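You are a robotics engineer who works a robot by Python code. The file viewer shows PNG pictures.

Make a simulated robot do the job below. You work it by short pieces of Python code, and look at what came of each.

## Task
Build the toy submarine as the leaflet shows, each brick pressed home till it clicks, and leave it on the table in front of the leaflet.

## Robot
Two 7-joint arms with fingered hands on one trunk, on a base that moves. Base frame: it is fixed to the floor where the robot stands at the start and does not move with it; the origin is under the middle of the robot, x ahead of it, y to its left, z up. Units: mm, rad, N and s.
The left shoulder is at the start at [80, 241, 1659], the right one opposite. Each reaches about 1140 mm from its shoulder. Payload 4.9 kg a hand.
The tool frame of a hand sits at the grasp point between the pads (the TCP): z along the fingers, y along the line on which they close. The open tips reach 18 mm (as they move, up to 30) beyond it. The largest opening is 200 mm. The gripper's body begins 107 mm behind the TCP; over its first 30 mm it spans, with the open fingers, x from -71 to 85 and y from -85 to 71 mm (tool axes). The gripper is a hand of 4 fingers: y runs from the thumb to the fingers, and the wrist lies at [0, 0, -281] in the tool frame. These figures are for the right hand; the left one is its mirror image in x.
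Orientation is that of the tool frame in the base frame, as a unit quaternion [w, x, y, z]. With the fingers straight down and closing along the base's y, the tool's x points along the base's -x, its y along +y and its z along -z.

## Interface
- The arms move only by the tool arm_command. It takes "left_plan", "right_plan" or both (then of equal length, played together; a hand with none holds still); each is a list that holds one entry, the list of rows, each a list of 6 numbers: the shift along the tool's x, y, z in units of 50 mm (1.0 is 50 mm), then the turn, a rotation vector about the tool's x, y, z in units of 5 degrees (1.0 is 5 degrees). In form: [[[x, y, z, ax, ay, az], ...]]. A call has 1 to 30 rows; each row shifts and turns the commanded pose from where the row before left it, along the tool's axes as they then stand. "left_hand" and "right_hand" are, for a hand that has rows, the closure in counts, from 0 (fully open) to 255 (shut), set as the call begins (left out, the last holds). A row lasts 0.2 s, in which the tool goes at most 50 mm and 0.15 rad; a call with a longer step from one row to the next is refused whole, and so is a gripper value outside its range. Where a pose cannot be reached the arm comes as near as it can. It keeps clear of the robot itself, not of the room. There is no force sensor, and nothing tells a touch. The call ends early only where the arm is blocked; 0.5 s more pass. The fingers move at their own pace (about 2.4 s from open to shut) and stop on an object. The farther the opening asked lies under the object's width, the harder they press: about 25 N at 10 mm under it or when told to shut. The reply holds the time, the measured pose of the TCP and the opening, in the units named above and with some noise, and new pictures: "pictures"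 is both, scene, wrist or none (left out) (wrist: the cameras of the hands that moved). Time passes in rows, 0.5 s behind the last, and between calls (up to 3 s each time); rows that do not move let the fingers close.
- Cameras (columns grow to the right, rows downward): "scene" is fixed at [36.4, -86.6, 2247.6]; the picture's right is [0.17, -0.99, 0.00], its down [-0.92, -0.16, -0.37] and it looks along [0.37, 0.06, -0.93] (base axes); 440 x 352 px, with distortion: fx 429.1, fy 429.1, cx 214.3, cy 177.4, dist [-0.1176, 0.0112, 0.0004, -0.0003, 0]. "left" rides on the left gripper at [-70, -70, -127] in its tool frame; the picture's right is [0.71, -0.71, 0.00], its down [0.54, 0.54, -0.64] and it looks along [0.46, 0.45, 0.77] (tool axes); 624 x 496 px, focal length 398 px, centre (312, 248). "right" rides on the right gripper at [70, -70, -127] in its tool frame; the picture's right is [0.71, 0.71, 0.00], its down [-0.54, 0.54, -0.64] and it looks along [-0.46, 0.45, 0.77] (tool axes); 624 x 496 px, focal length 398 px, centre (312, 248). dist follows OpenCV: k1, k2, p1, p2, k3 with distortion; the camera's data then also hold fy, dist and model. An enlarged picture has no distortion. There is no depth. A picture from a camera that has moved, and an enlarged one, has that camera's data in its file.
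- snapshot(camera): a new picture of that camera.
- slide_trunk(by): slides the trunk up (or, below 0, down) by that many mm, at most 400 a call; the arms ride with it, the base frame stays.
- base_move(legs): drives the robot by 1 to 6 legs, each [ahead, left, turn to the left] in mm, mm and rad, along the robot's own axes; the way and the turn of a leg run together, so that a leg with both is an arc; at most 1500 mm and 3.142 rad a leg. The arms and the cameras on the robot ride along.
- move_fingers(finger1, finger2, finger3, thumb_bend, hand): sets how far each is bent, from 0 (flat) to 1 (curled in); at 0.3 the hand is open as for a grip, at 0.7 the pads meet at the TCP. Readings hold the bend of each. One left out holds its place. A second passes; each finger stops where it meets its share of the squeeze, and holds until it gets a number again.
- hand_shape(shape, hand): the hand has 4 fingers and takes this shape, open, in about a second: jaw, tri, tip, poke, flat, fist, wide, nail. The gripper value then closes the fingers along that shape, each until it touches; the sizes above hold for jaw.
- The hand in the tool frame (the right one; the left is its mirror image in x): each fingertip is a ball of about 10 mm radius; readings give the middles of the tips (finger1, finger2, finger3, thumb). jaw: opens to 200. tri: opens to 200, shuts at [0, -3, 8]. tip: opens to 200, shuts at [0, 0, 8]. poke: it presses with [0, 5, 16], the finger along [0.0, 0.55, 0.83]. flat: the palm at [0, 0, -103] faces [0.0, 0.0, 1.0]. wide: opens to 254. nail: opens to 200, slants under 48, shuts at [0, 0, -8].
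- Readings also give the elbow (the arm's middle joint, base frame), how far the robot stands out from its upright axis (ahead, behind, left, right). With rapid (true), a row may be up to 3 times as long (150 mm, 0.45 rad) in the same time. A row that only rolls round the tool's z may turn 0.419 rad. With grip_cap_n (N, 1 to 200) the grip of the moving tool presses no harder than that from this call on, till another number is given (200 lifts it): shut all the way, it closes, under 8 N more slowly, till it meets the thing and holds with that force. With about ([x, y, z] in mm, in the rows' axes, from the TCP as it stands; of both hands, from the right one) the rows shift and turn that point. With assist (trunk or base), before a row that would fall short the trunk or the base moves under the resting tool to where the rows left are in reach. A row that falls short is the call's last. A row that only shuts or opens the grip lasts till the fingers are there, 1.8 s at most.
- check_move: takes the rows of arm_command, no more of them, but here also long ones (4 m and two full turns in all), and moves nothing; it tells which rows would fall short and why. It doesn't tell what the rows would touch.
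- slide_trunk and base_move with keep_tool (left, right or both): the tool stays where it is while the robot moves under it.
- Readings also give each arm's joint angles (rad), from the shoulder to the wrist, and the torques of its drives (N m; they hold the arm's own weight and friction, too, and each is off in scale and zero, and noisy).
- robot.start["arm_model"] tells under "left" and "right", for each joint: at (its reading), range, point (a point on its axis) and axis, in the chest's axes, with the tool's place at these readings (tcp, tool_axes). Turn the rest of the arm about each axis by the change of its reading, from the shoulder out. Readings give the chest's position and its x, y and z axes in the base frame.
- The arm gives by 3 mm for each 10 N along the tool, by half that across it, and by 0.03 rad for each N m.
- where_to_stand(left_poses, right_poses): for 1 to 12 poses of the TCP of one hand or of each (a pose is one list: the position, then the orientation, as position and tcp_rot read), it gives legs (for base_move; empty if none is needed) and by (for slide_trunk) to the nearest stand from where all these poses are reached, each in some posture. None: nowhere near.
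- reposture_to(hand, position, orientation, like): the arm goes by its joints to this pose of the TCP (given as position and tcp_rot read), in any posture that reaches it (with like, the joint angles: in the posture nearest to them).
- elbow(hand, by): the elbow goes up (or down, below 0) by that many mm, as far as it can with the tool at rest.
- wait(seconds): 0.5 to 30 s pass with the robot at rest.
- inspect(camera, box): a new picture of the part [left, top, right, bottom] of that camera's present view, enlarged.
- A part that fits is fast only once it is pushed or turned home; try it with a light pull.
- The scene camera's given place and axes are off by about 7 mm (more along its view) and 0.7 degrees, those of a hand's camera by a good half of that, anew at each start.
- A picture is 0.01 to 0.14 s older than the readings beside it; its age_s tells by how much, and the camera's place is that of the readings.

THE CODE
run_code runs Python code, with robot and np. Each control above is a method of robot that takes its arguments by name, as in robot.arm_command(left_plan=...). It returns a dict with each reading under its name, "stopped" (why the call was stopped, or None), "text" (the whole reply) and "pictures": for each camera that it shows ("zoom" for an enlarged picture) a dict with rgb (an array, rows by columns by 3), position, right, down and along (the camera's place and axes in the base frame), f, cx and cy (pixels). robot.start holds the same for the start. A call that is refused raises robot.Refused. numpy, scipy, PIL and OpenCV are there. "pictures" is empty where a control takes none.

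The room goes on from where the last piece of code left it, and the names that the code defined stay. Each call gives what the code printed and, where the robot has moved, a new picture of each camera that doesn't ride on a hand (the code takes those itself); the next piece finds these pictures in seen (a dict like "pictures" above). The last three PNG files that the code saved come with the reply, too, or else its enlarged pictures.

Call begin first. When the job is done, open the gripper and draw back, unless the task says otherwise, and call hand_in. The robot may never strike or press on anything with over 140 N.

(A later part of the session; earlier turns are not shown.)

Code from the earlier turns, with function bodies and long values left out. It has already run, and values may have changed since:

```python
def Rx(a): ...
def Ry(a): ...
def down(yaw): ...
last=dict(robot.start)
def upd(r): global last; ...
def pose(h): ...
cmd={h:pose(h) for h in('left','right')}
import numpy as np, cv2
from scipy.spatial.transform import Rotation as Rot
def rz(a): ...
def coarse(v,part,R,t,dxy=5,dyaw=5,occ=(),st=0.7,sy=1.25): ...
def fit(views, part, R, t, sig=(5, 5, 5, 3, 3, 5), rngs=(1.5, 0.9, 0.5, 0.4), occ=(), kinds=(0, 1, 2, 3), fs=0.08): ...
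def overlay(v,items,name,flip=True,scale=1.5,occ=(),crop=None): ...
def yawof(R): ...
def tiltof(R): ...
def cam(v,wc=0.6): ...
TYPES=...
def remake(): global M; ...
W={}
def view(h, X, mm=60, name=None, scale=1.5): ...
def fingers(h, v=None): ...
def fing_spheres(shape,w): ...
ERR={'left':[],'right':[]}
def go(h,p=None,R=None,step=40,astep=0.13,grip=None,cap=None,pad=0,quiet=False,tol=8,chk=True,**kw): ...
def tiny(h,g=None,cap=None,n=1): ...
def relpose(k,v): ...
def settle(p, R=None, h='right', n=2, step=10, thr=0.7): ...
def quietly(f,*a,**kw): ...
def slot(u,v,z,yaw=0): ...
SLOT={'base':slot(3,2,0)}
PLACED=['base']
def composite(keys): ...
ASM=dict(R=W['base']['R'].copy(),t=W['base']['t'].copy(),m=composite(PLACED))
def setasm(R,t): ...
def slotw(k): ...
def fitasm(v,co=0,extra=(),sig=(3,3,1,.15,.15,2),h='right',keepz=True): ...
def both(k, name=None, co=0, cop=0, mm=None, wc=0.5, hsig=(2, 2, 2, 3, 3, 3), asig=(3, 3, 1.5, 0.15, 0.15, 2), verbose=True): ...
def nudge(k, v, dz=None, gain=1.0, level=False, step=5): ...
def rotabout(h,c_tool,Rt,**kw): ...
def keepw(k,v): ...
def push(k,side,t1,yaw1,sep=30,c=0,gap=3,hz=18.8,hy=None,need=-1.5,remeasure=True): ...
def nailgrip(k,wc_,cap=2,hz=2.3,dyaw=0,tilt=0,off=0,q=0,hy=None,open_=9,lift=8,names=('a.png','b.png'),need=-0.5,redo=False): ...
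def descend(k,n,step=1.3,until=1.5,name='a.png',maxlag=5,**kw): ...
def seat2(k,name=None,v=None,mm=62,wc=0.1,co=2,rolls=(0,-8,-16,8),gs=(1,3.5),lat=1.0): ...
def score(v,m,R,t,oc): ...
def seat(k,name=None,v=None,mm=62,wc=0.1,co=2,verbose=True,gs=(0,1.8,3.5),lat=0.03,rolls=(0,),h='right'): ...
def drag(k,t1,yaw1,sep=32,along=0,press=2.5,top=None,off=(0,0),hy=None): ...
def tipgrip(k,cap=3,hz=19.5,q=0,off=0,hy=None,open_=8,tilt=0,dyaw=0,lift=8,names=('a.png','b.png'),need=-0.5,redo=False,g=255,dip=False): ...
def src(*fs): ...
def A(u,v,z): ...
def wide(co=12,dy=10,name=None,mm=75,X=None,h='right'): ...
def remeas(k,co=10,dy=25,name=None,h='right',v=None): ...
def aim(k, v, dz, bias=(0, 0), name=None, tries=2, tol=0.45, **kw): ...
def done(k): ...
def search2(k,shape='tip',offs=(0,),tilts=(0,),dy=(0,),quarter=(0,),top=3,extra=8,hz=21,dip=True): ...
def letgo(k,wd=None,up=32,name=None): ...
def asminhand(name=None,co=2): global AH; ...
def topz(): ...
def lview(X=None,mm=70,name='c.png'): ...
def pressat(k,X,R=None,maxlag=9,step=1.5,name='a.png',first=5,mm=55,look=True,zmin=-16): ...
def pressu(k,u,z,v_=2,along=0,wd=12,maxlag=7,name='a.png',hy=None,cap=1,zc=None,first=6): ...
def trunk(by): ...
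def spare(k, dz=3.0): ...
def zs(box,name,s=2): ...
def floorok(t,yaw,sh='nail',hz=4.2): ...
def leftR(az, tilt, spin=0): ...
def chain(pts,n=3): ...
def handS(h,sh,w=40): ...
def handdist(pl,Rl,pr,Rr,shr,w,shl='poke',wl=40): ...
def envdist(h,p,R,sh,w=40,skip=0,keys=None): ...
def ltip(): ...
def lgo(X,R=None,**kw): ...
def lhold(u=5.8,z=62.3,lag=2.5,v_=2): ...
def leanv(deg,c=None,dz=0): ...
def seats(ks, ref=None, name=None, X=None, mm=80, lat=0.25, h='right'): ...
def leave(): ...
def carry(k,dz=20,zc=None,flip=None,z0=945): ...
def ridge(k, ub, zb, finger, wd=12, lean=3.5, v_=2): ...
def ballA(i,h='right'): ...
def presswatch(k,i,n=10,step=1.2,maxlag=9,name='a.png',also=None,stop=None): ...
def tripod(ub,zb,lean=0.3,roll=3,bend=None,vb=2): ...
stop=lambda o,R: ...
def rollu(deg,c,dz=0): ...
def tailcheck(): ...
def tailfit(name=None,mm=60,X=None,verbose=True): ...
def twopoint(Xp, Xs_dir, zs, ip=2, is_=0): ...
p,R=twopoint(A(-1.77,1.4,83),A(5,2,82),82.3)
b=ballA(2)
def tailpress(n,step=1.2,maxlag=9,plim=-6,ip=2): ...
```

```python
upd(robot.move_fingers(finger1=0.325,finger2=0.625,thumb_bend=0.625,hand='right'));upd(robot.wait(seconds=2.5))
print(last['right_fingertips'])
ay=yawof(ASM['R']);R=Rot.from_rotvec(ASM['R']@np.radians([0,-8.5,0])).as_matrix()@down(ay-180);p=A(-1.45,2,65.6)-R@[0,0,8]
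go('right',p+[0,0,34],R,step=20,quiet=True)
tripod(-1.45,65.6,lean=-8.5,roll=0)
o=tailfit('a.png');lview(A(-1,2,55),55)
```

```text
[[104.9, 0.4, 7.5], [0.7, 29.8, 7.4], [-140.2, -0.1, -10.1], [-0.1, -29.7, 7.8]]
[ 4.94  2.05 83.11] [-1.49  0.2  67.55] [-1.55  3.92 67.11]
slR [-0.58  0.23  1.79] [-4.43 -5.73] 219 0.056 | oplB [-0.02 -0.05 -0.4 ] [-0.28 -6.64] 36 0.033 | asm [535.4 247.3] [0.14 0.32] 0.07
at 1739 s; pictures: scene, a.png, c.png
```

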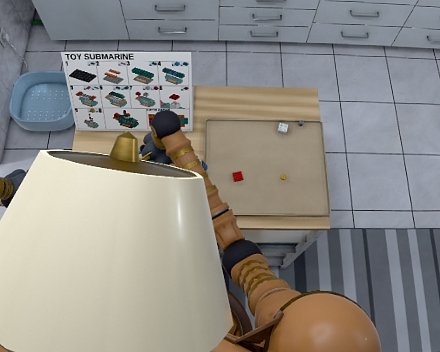

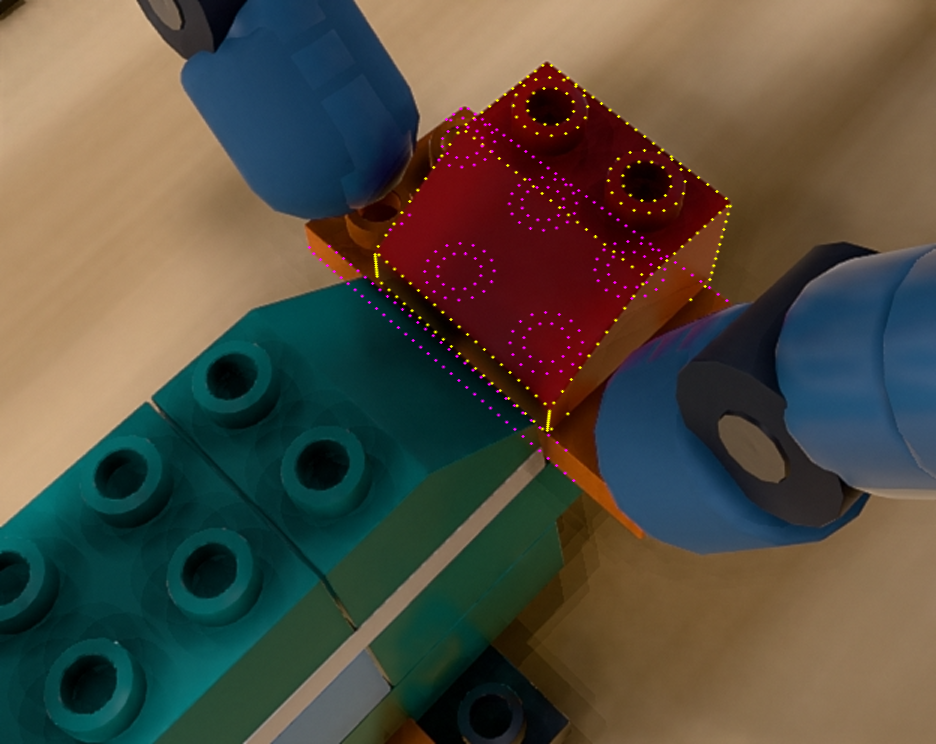

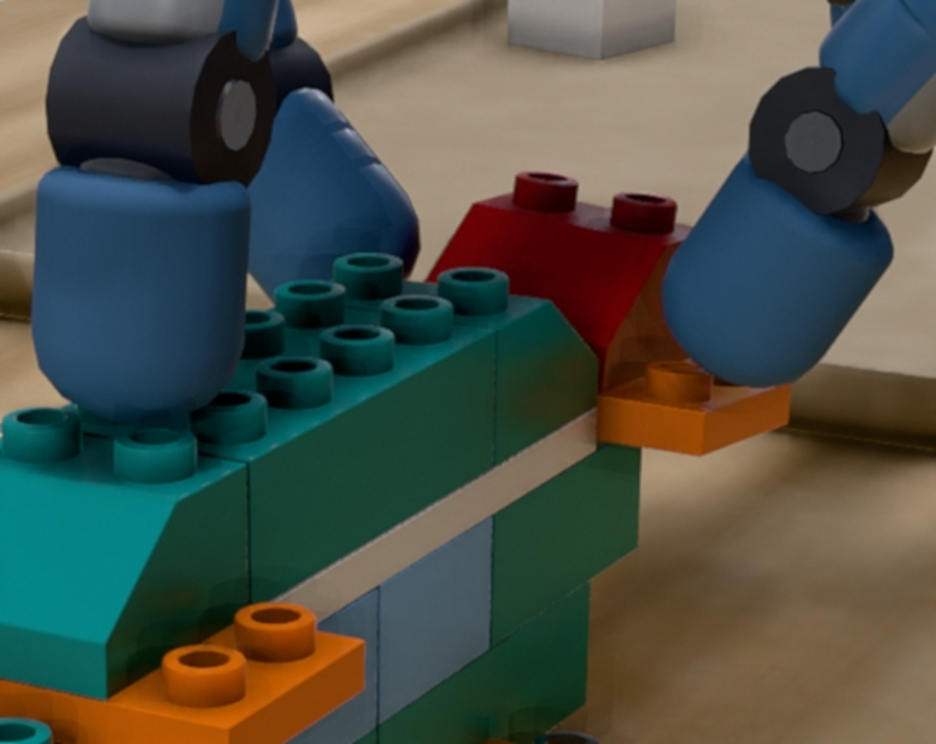

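```python
def tpress(n,step=1.2,du=0.2,maxlag=9,plim=-8.5):
    for j in range(n):
        go('right',cmd['right'][0]+ASM['R']@np.array([du,0,-step]),quiet=True,pad=1,tol=30);e=ASM['R'].T@(pose('right')[0]-cmd['right'][0]);lag=e[2]
        print('e',e.round(1),'rot',(ASM['R'].T@ERR['right'][-1][3:]).round(1),ballA(1),ballA(3),ballA(0));o=tailfit('a.png')
        if lag>maxlag or o['slR'][1][1]<plim or abs(o['asm']).max()>3.5:break
    lview(A(-1,2,55),45)
go('right',cmd['right'][0]+ASM['R']@np.array([1,-0.8,0]),quiet=True)
tpress(5)
```

```text
e [-0.1  0.7 -0.2] rot [-0.1 -0.1  0.2] [-1.44  0.12 66.54] [-1.49  3.84 65.92] [ 5.    1.97 81.99]
slR [-0.58  0.2   1.79] [-4.43 -5.62] 210 0.055 | oplB [ 0.04 -0.12 -0.27] [ 0.07 -6.61] 42 0.039 | asm [535.5 247.4] [0.15 0.29] 0.071
e [0.1 0.9 0.5] rot [ 0.1 -0.4  0.2] [-1.44  0.12 65.84] [-1.48  3.82 65.5 ] [ 5.04  2.02 80.52]
slR [-0.55  0.25  1.86] [-4.37 -5.62] 198 0.049 | oplB [ 0.06 -0.14 -0.3 ] [ 0.08 -6.68] 43 0.051 | asm [535.3 247.3] [0.11 0.34] 0.076
e [0.7 1.8 0.9] rot [ 0.1 -0.1  0.2] [-1.41  0.07 64.14] [-1.43  3.84 64.71] [ 5.1   2.05 81.66]
slR [-0.52  0.18  1.81] [-4.78 -4.86] 200 0.054 | oplB [ 0.06 -0.17 -0.05] [ 0.01 -6.29] 50 0.079 | asm [534.  248.5] [0.17 0.28] 0.074
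e [ 1.1 -0.1  3.7] rot [ 0.  -0.9  0.3] [-1.46 -0.1  65.78] [-1.47  3.67 66.29] [ 5.01  1.89 82.84]
slR [-0.29  0.32  2.12] [-4.95 -3.91] 194 0.046 | oplB [ 0.07 -0.21 -0.03] [-0.22 -4.58] 50 0.08 | asm [535.1 247.8] [0.05 0.31] 0.07
e [ 0.6 -0.6  4.6] rot [ 0.1 -1.   0.3] [-1.36  0.08 65.41] [-1.44  3.67 65.6 ] [ 5.04  1.93 82.7 ]
slR [-0.05  0.33  2.28] [-5.77 -0.88] 181 0.055 | oplB [ 0.16 -0.19  0.77] [-0.29 -2.61] 36 0.075 | asm [535.  247.8] [0.12 0.35] 0.067
at 1744 s; pictures: scene, a.png, c.png
```

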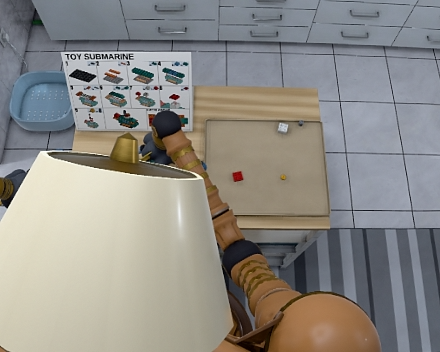

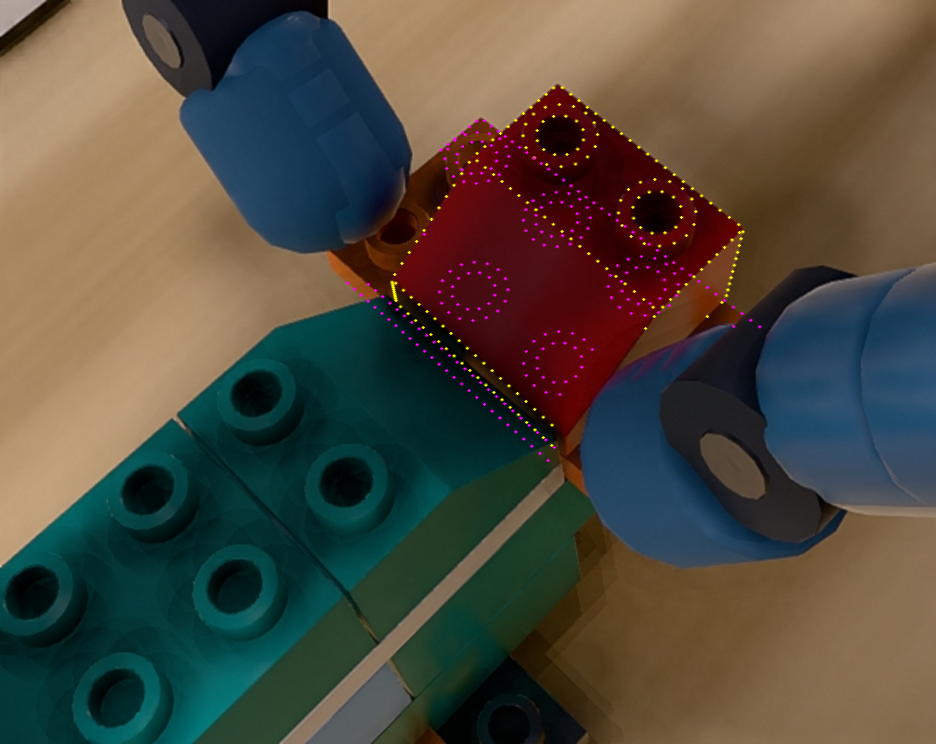

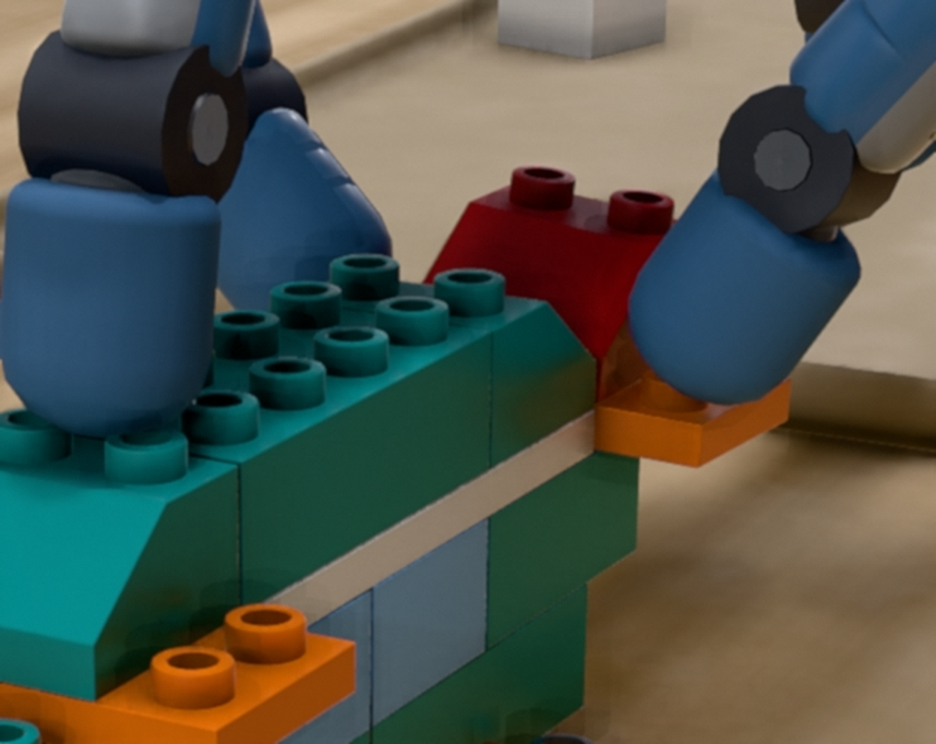

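```python
tpress(2,step=1.0,du=0.1,maxlag=5.6);print(last['right_fingertips'])
```

```text
e [ 0.2 -0.4  5.7] rot [ 0.  -0.6  0.2] [-1.36 -0.04 65.89] [-1.43  3.67 65.16] [ 5.13  1.93 83.43]
slR [0.07 0.34 2.26] [-5.87  0.75] 175 0.042 | oplB [ 0.08 -0.11  0.6 ] [-0.98 -0.77] 42 0.031 | asm [535.5 248.3] [0.46 0.37] 0.068
[[106.4, -0.2, 7.3], [0.7, 30.2, 8.1], [-140.2, -0.1, -10.1], [0.2, -29.1, 8.8]]
at 1745 s; pictures: scene, a.png, c.png
```

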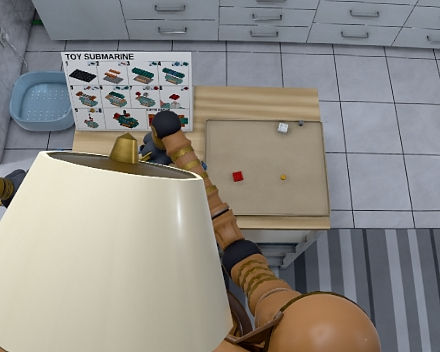

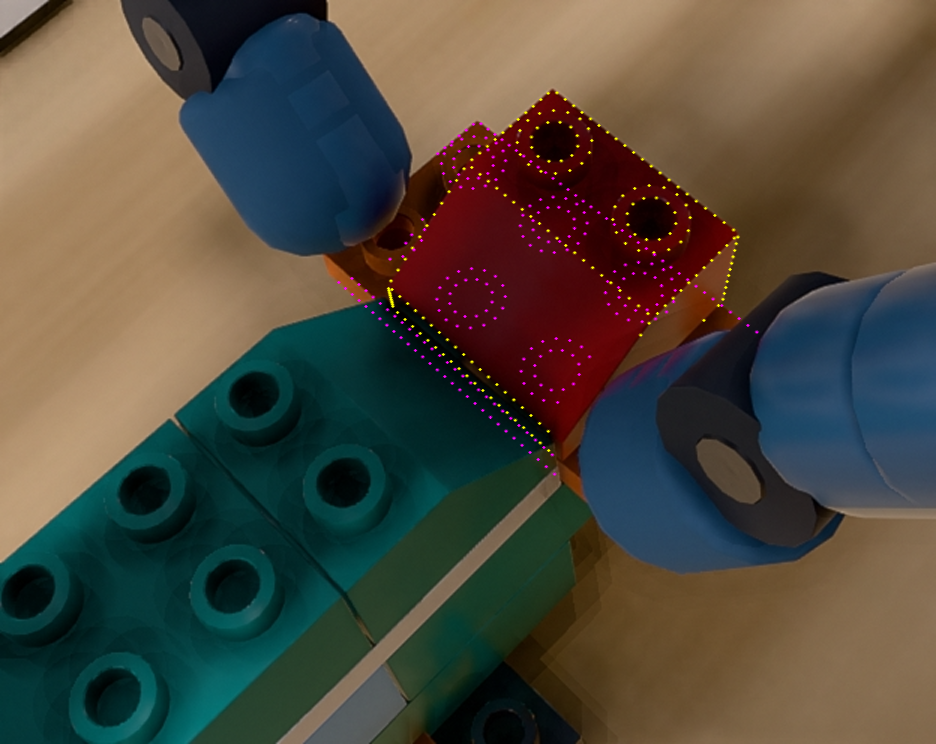

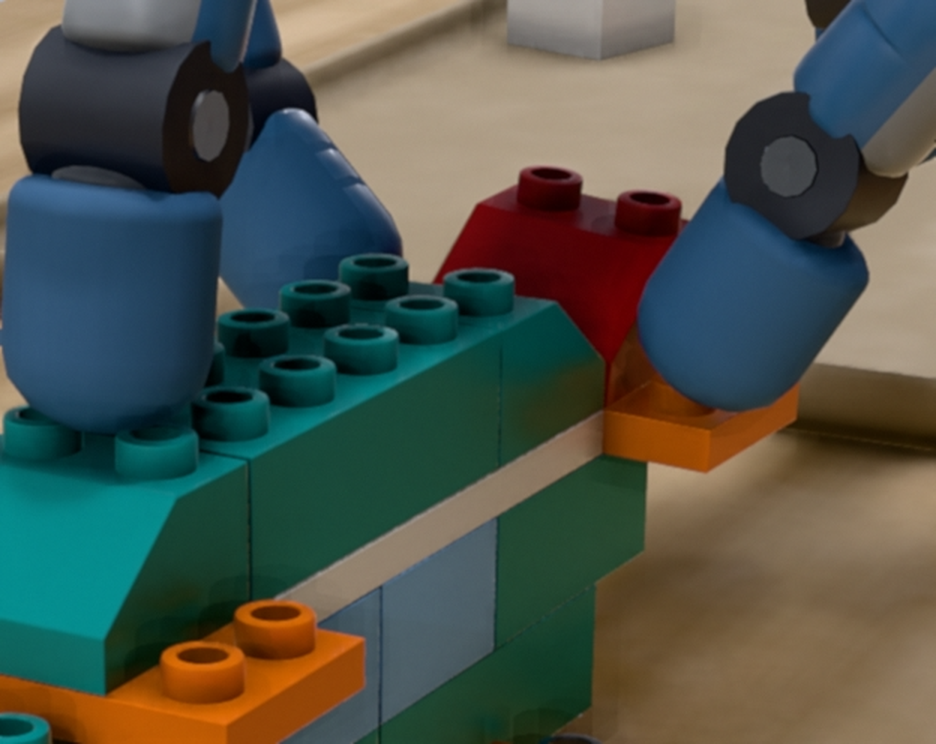

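```python
p,R=cmd['right'];rollu(1.0,p+R@[0,0,8])
tpress(3,step=1.0,du=0.1,maxlag=8);print(last['right_fingertips'])
```

```text
e [-0.6  0.3  4.5] rot [-0.2 -1.1  0.2] [-1.5   0.03 62.2 ] [-1.54  3.81 63.98] [ 5.07  2.01 81.47]
slR [0.15 0.24 2.  ] [-4.71  0.62] 175 0.048 | oplB [ 0.05 -0.07  0.1 ] [-0.24 -0.64] 40 0.035 | asm [534.8 247.4] [0.08 0.31] 0.066
e [-0.4  0.2  5.6] rot [-0.3 -1.1  0.2] [-1.39  0.13 64.21] [-1.45  3.78 64.38] [ 5.14  1.97 81.55]
slR [-0.01  0.2   1.89] [-4.8   0.95] 175 0.049 | oplB [0.03 0.01 0.14] [-0.58 -0.88] 32 0.042 | asm [534.5 247.3] [0.1  0.26] 0.073
e [-0.9  1.2  6.5] rot [-0.  -1.3  0.2] [-1.35 -0.1  63.21] [-1.52  3.65 63.6 ] [ 5.09  1.96 81.79]
slR [0.09 0.24 2.  ] [-4.84  0.79] 178 0.054 | oplB [ 0.06 -0.05  0.2 ] [-0.27 -0.74] 46 0.052 | asm [535.8 246.7] [0.12 0.31] 0.073
[[106.0, 0.6, 8.0], [0.7, 31.4, 8.1], [-140.2, -0.1, -10.1], [-0.6, -28.6, 8.5]]
at 1748 s; pictures: scene, a.png, c.png
```

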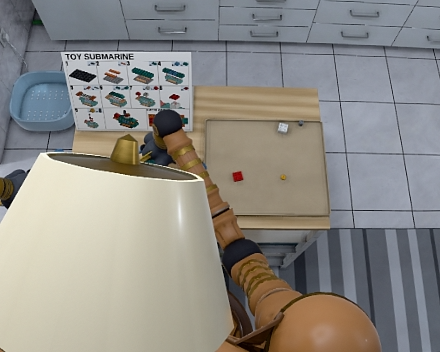

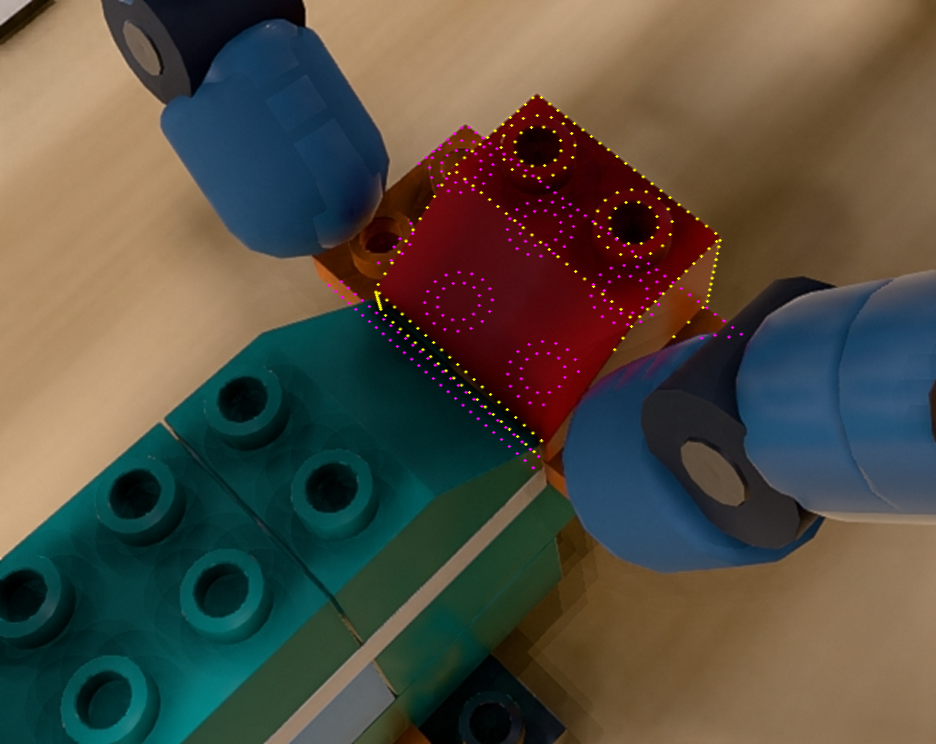

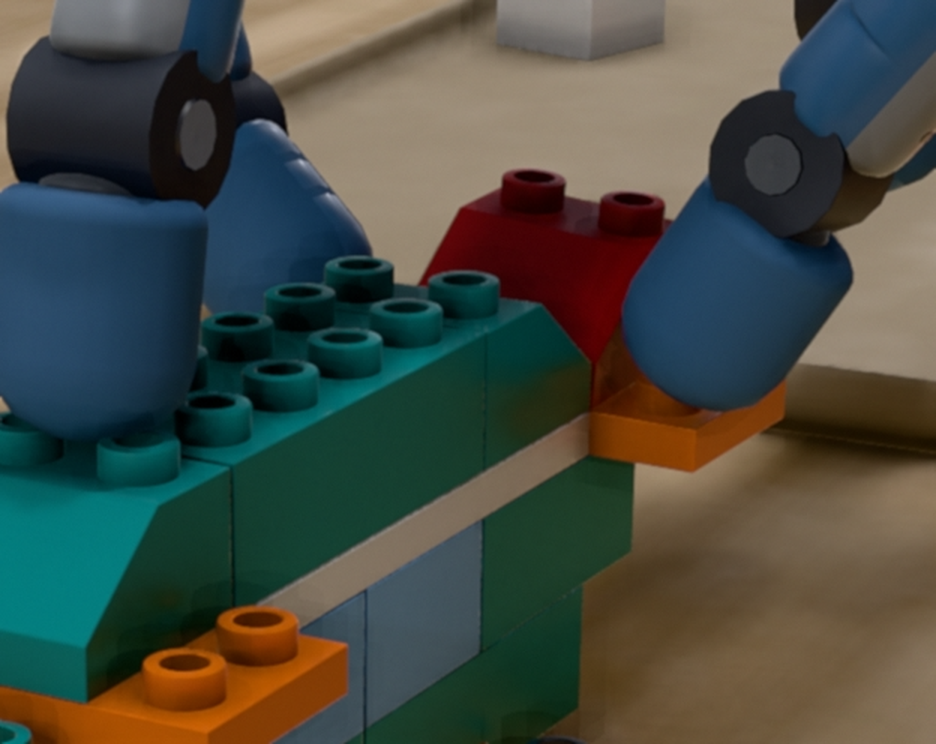

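```python
go('right',cmd['right'][0]+[0,0,22],step=48,quiet=True,tol=30)
upd(robot.move_fingers(finger1=0.295,finger2=0.617,thumb_bend=0.617,hand='right'));upd(robot.wait(seconds=2.0));print(last['right_fingertips'])
tripod(-1.95,66.3,lean=-7.3,roll=-1.5,vb=2.09)
o=tailfit('a.png');lview(A(-1,2,55),55)
```

```text
[[111.2, -0.2, 7.9], [-0.9, 32.5, 8.7], [-140.2, -0.1, -10.1], [0.1, -31.9, 8.6]]
[ 4.93  2.03 83.25] [-2.02  0.   68.74] [-1.94  4.02 67.03]
slR [0.08 0.28 1.92] [-4.64  0.63] 197 0.062 | oplB [0.03 0.11 0.12] [-0.42 -1.03] 100 0.056 | asm [536.  247.2] [0.09 0.26] 0.076
at 1755 s; pictures: scene, a.png, c.png
```

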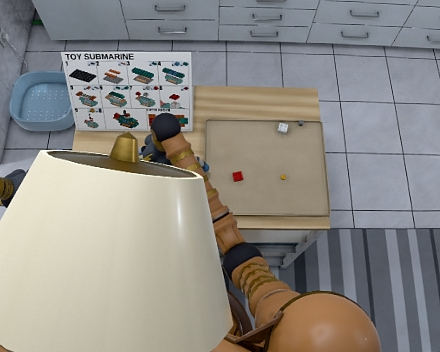

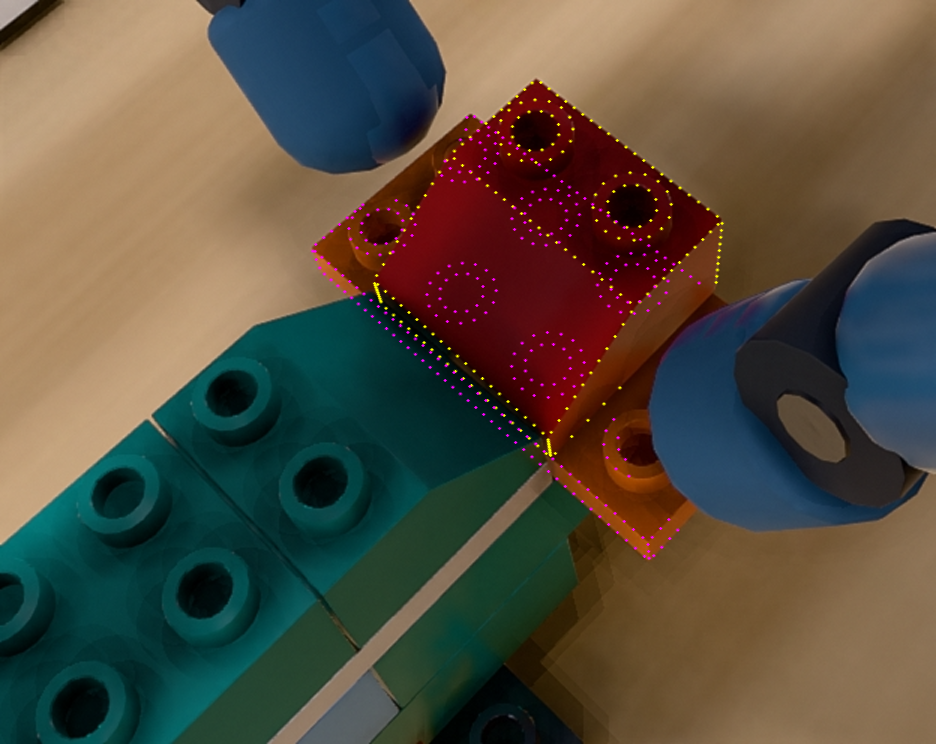

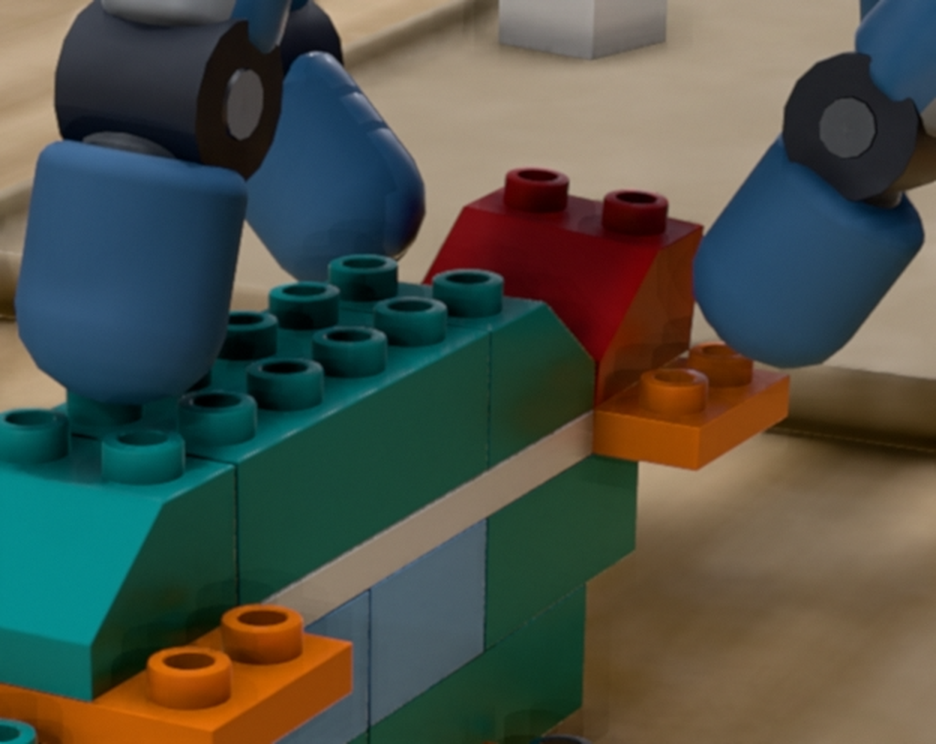

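```python
go('right',cmd['right'][0]+ASM['R']@np.array([0.5,0.8,-0.3]),quiet=True,cap=15)
upd(robot.move_fingers(finger2=0.69,thumb_bend=0.69,hand='right'));upd(robot.wait(seconds=1.5));print(last['right_fingertips'],last['right_bend'])
print(ballA(1),ballA(3),ballA(0))
o=tailfit('a.png');lview(A(-1,2,55),55)
```

```text
[[111.2, -0.2, 7.9], [1.1, 32.2, 14.3], [-140.2, -0.1, -10.1], [-0.5, -14.4, 11.6]] [0.29, 0.59, 0.0, 0.7]
[-1.85  0.14 65.44] [-1.96  3.06 66.36] [ 4.93  2.17 85.12]
slR [0.18 0.03 0.31] [2.02 0.25] 114 0.128 | oplB [ 0.22 -0.16 -0.38] [ 3.71 -1.64] 53 0.052 | asm [534.4 249.4] [1.54 1.54] 0.188
at 1758 s; pictures: scene, a.png, c.png
```

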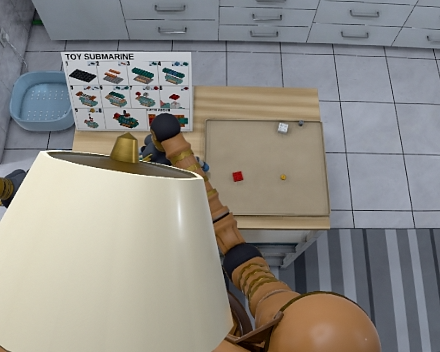

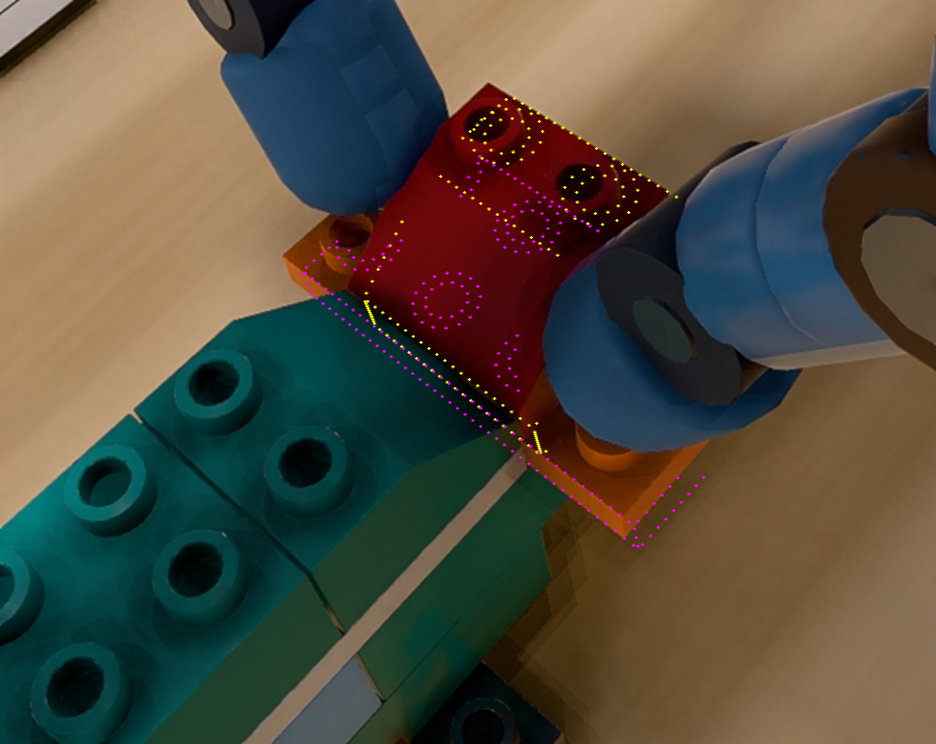

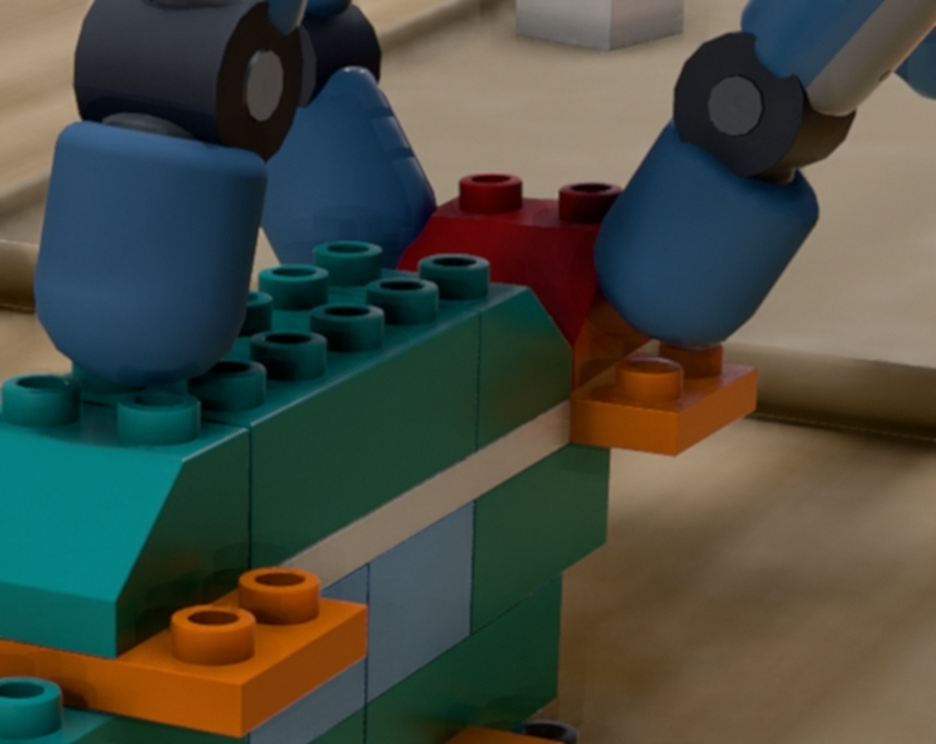

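```python
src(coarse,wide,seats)
v=cam(view('right',A(0,2,45),90),0.0);others=[q for q in PLACED if q not in('slR','oplB')];am=composite(others);fo=fingers('right',v)
best=None
for dvv in(-6,-3,0):
  for ro,pi in((0,0),(2,-2),(4,-2)):
    R0=ASM['R']@Rx(ro)@Ry(pi);t0=ASM['t']+ASM['R']@np.array([0,dvv,abs(pi)*0.84+ro*0.56])
    R,t=coarse(v,am,R0,t0,3,2,fo);R,t,ia=fit([v],am,R,t,sig=(3,3,3,3,3,3),occ=fo,rngs=(2,1.5,1,.6,.4));sc=score(v,am,R,t,fo)-ia['med']
    print(dvv,ro,pi,t.round(1),yawof(R),tiltof(R),ia['med'],sc)
    if best is None or sc>best[0]:best=(sc,R,t)
_,R,t=best
overlay(v,[(composite(PLACED),R,t)],'a.png',occ=fo);lview(A(2,2,40),90)
print(pose('right')[0]-cmd['right'][0],last['right_fingertips'])
```

```text
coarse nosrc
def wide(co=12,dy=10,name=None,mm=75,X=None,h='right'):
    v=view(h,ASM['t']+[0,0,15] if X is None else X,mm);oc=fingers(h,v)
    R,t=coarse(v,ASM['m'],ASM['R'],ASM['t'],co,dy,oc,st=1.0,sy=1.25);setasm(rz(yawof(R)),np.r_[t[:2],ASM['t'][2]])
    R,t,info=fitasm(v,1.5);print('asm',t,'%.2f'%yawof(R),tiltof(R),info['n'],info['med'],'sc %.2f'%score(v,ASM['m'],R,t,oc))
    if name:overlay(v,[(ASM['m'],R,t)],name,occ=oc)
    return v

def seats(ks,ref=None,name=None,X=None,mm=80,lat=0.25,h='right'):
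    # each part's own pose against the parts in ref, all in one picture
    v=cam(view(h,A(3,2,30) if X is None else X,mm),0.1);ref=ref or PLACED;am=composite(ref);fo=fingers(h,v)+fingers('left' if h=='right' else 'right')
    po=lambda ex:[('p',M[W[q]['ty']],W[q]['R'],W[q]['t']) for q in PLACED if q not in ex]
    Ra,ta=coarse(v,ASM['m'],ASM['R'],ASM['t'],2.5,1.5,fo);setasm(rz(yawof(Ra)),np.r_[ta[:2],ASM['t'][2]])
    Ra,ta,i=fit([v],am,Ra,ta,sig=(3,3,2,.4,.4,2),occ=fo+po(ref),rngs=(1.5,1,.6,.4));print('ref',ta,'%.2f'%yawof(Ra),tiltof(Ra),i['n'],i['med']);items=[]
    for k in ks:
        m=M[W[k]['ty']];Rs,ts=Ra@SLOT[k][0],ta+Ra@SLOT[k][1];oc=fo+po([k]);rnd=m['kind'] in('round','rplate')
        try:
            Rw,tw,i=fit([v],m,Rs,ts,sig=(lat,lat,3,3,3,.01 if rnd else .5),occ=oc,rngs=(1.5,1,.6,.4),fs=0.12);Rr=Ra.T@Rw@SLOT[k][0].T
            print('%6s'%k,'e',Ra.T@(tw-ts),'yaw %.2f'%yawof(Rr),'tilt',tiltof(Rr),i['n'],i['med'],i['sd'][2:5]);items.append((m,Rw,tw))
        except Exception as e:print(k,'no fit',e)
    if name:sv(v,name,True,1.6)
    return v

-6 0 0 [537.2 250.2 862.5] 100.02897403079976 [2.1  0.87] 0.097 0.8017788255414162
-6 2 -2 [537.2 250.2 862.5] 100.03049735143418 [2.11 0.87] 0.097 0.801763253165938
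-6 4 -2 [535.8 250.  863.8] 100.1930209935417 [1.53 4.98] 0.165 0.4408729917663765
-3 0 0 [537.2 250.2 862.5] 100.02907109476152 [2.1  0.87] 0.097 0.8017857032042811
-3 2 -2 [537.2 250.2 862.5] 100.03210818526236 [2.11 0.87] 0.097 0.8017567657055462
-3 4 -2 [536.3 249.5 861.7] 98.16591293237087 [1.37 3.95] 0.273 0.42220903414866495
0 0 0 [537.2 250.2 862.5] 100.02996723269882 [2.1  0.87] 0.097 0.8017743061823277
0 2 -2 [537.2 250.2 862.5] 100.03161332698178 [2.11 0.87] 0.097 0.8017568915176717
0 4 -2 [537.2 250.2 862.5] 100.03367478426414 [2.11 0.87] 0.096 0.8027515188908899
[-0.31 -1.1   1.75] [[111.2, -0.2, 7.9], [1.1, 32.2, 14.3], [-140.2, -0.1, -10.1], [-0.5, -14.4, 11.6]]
at 1758 s; pictures: a.png, c.png
```

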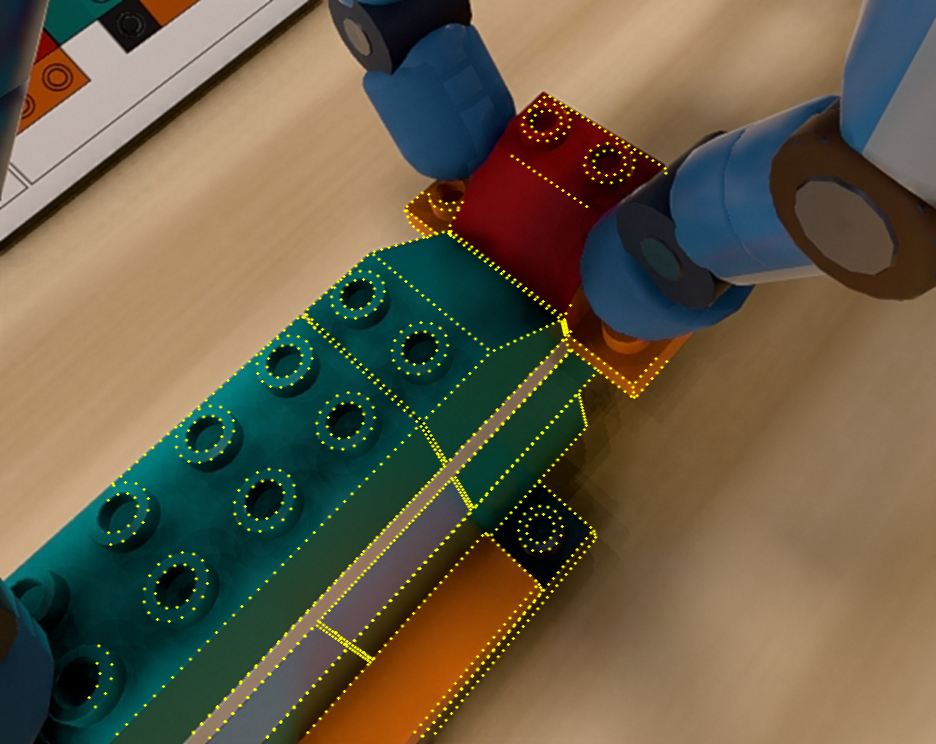

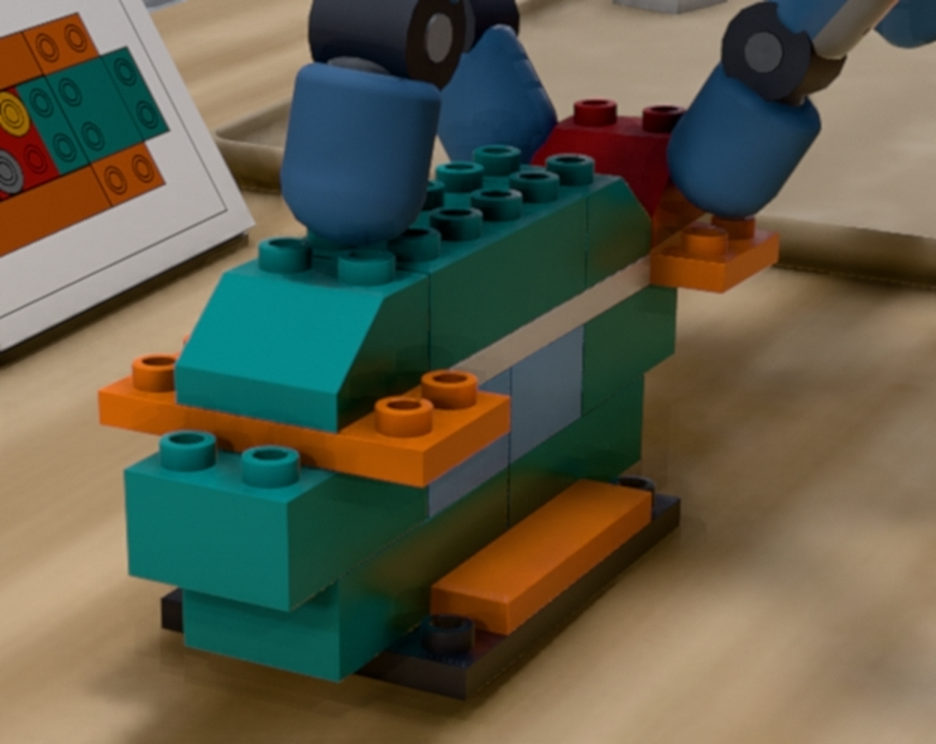

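```python
upd(robot.move_fingers(finger2=0.55,thumb_bend=0.58,hand='right'));upd(robot.wait(seconds=1.0));print(last['right_fingertips'],last['right_bend'])
setasm(rz(99.6),np.r_[536.5,250,ASM['t'][2]])
tailcheck()
```

```text
[[111.2, -0.2, 7.9], [0.1, 48.3, 9.1], [-140.2, -0.1, -10.1], [0.0, -42.1, 7.8]] [0.29, 0.54, 0.0, 0.57]
asm [537.4  249.42 861.95] 101.28 [-0.07  0.34] 1106 0.104 sc 0.91
ref [537.35 249.88 861.74] 101.41 [0.02 0.38] 614 0.086
   slR e [-0.02  0.11  1.11] yaw 0.22 tilt [1.25 1.42] 201 0.054 [0.24 0.28 0.25]
  oplB e [ 0.04  0.06 -0.09] yaw 0.13 tilt [-0.16 -1.19] 220 0.052 [0.25 0.3  0.21]
   slB e [0.11 0.1  0.23] yaw 0.07 tilt [-0.03 -0.17] 226 0.066 [0.23 0.16 0.19]
at 1761 s; pictures: scene, b.png, c.png
```

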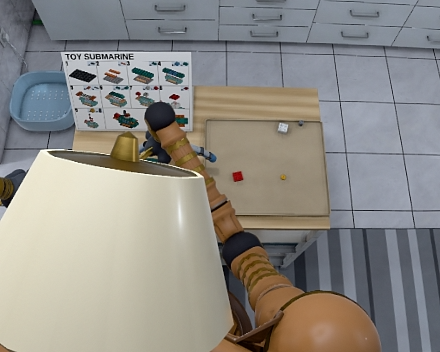

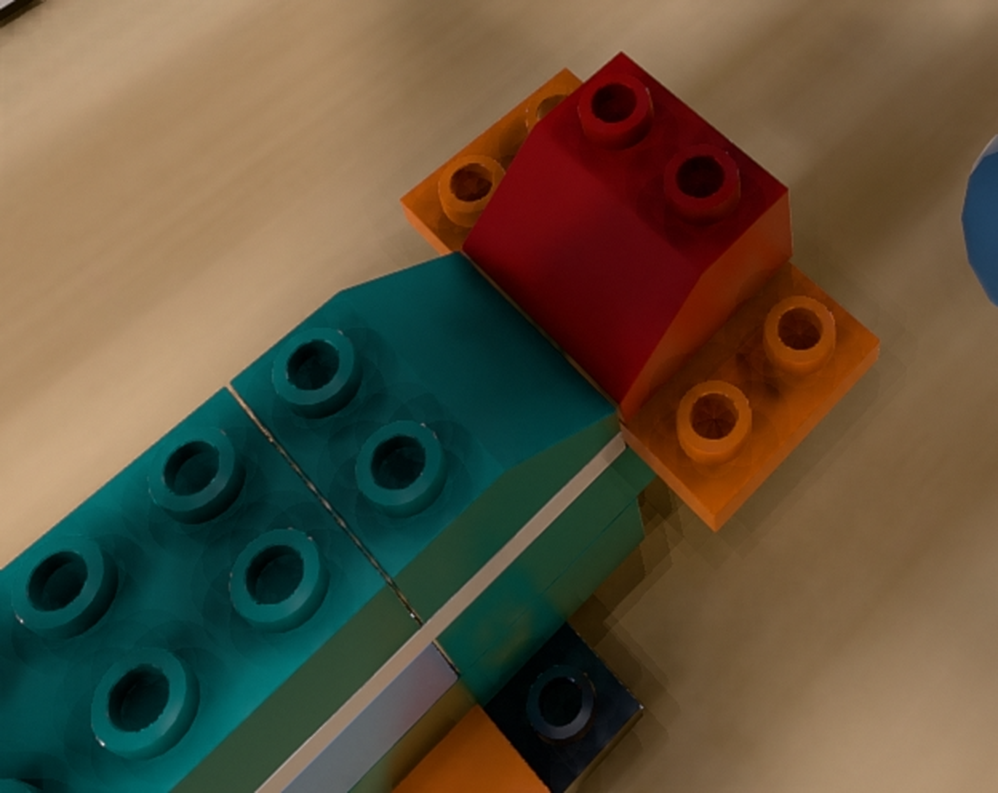

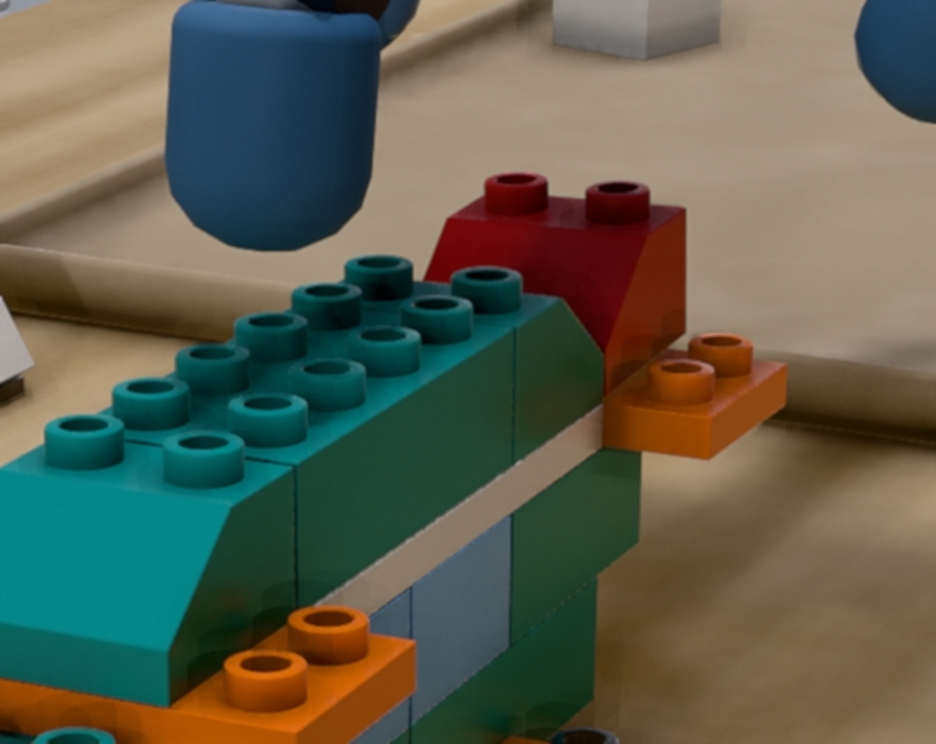

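```python
def tailfit(name=None,mm=70,X=None,verbose=True):
    v=cam(view('right',A(-0.7,2,55) if X is None else X,mm),0.0);others=[q for q in PLACED if q not in('slR','oplB')];am=composite(others);fo=fingers('right',v)
    po=[('p',M[W[q]['ty']],*slotw(q)) for q in('slR','oplB')]
    R,t=coarse(v,am,ASM['R'],ASM['t'],3.5,2,fo+po);R,t,ia=fit([v],am,R,t,sig=(3,3,2,2,2,2),occ=fo+po,rngs=(2,1.5,1,.6,.4));setasm(rz(yawof(R)),np.r_[t[:2],ASM['t'][2]])
    out={};items=[]
    for q,starts in(('slR',[(g,0,b) for g,b in((0,0),(1,1.5),(0.5,-3))]),('oplB',[(0,0,0),(-.3,0,-3.5)])):
        mq=M[W[q]['ty']];Rq,tq=R@SLOT[q][0],t+R@SLOT[q][1];oc=fo+[('p',am,R,t)]+([po[0]] if q=='oplB' else []);best=None
        for g,a,b in starts:
            R0=R@Rx(a)@Ry(b)@SLOT[q][0];Rw,tw,ii=fit([v],mq,R0,tq+R@[b*0.11*(q=='slR'),0,g],sig=(.35,.3,3,4,4,.5),occ=oc,rngs=(1.5,1,.6,.4),fs=0.12);sc=score(v,mq,Rw,tw,oc)-ii['med']
            if best is None or sc>best[0]:best=(sc,Rw,tw,ii)
        out[q]=(R.T@(best[2]-tq),tiltof(R.T@best[1]@SLOT[q][0].T));items.append((mq,best[1],best[2]));out[q+'w']=(R.T@best[1],R.T@(best[2]-t))
        if verbose:print(q,*out[q],best[3]['n'],best[3]['med'],end=' | ')
    if verbose:print('asm',t[:2].round(1),'%.1f'%yawof(R),tiltof(R),ia['med'])
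    if name:overlay(v,items,name,occ=fo)
    out['asm']=tiltof(R);return out
upd(robot.move_fingers(finger2=0.62,thumb_bend=0.62,hand='right'));upd(robot.wait(seconds=1.5));print(last['right_fingertips'])
tripod(-2.0,66.3,lean=-6.8,roll=0,vb=2.0)
o=tailfit('a.png');print(ballA(1),ballA(3),ballA(0));lview(A(-1,2,55),55)
```

```text
[[111.2, -0.2, 7.9], [0.0, 30.8, 7.8], [-140.2, -0.1, -10.1], [0.5, -30.5, 8.0]]
[ 4.94  1.99 82.49] [-1.98  0.09 69.16] [-1.92  3.92 68.82]
slR [-0.02  0.04  1.09] [1.01 1.51] 193 0.072 | oplB [ 0.06  0.09 -0.16] [-0.03 -1.61] 79 0.043 | asm [538.2 249.4] 101.4 [0.14 0.27] 0.081
[-1.99  0.14 69.16] [-1.93  3.97 68.82] [ 4.93  2.03 82.49]
at 1767 s; pictures: scene, a.png, c.png
```

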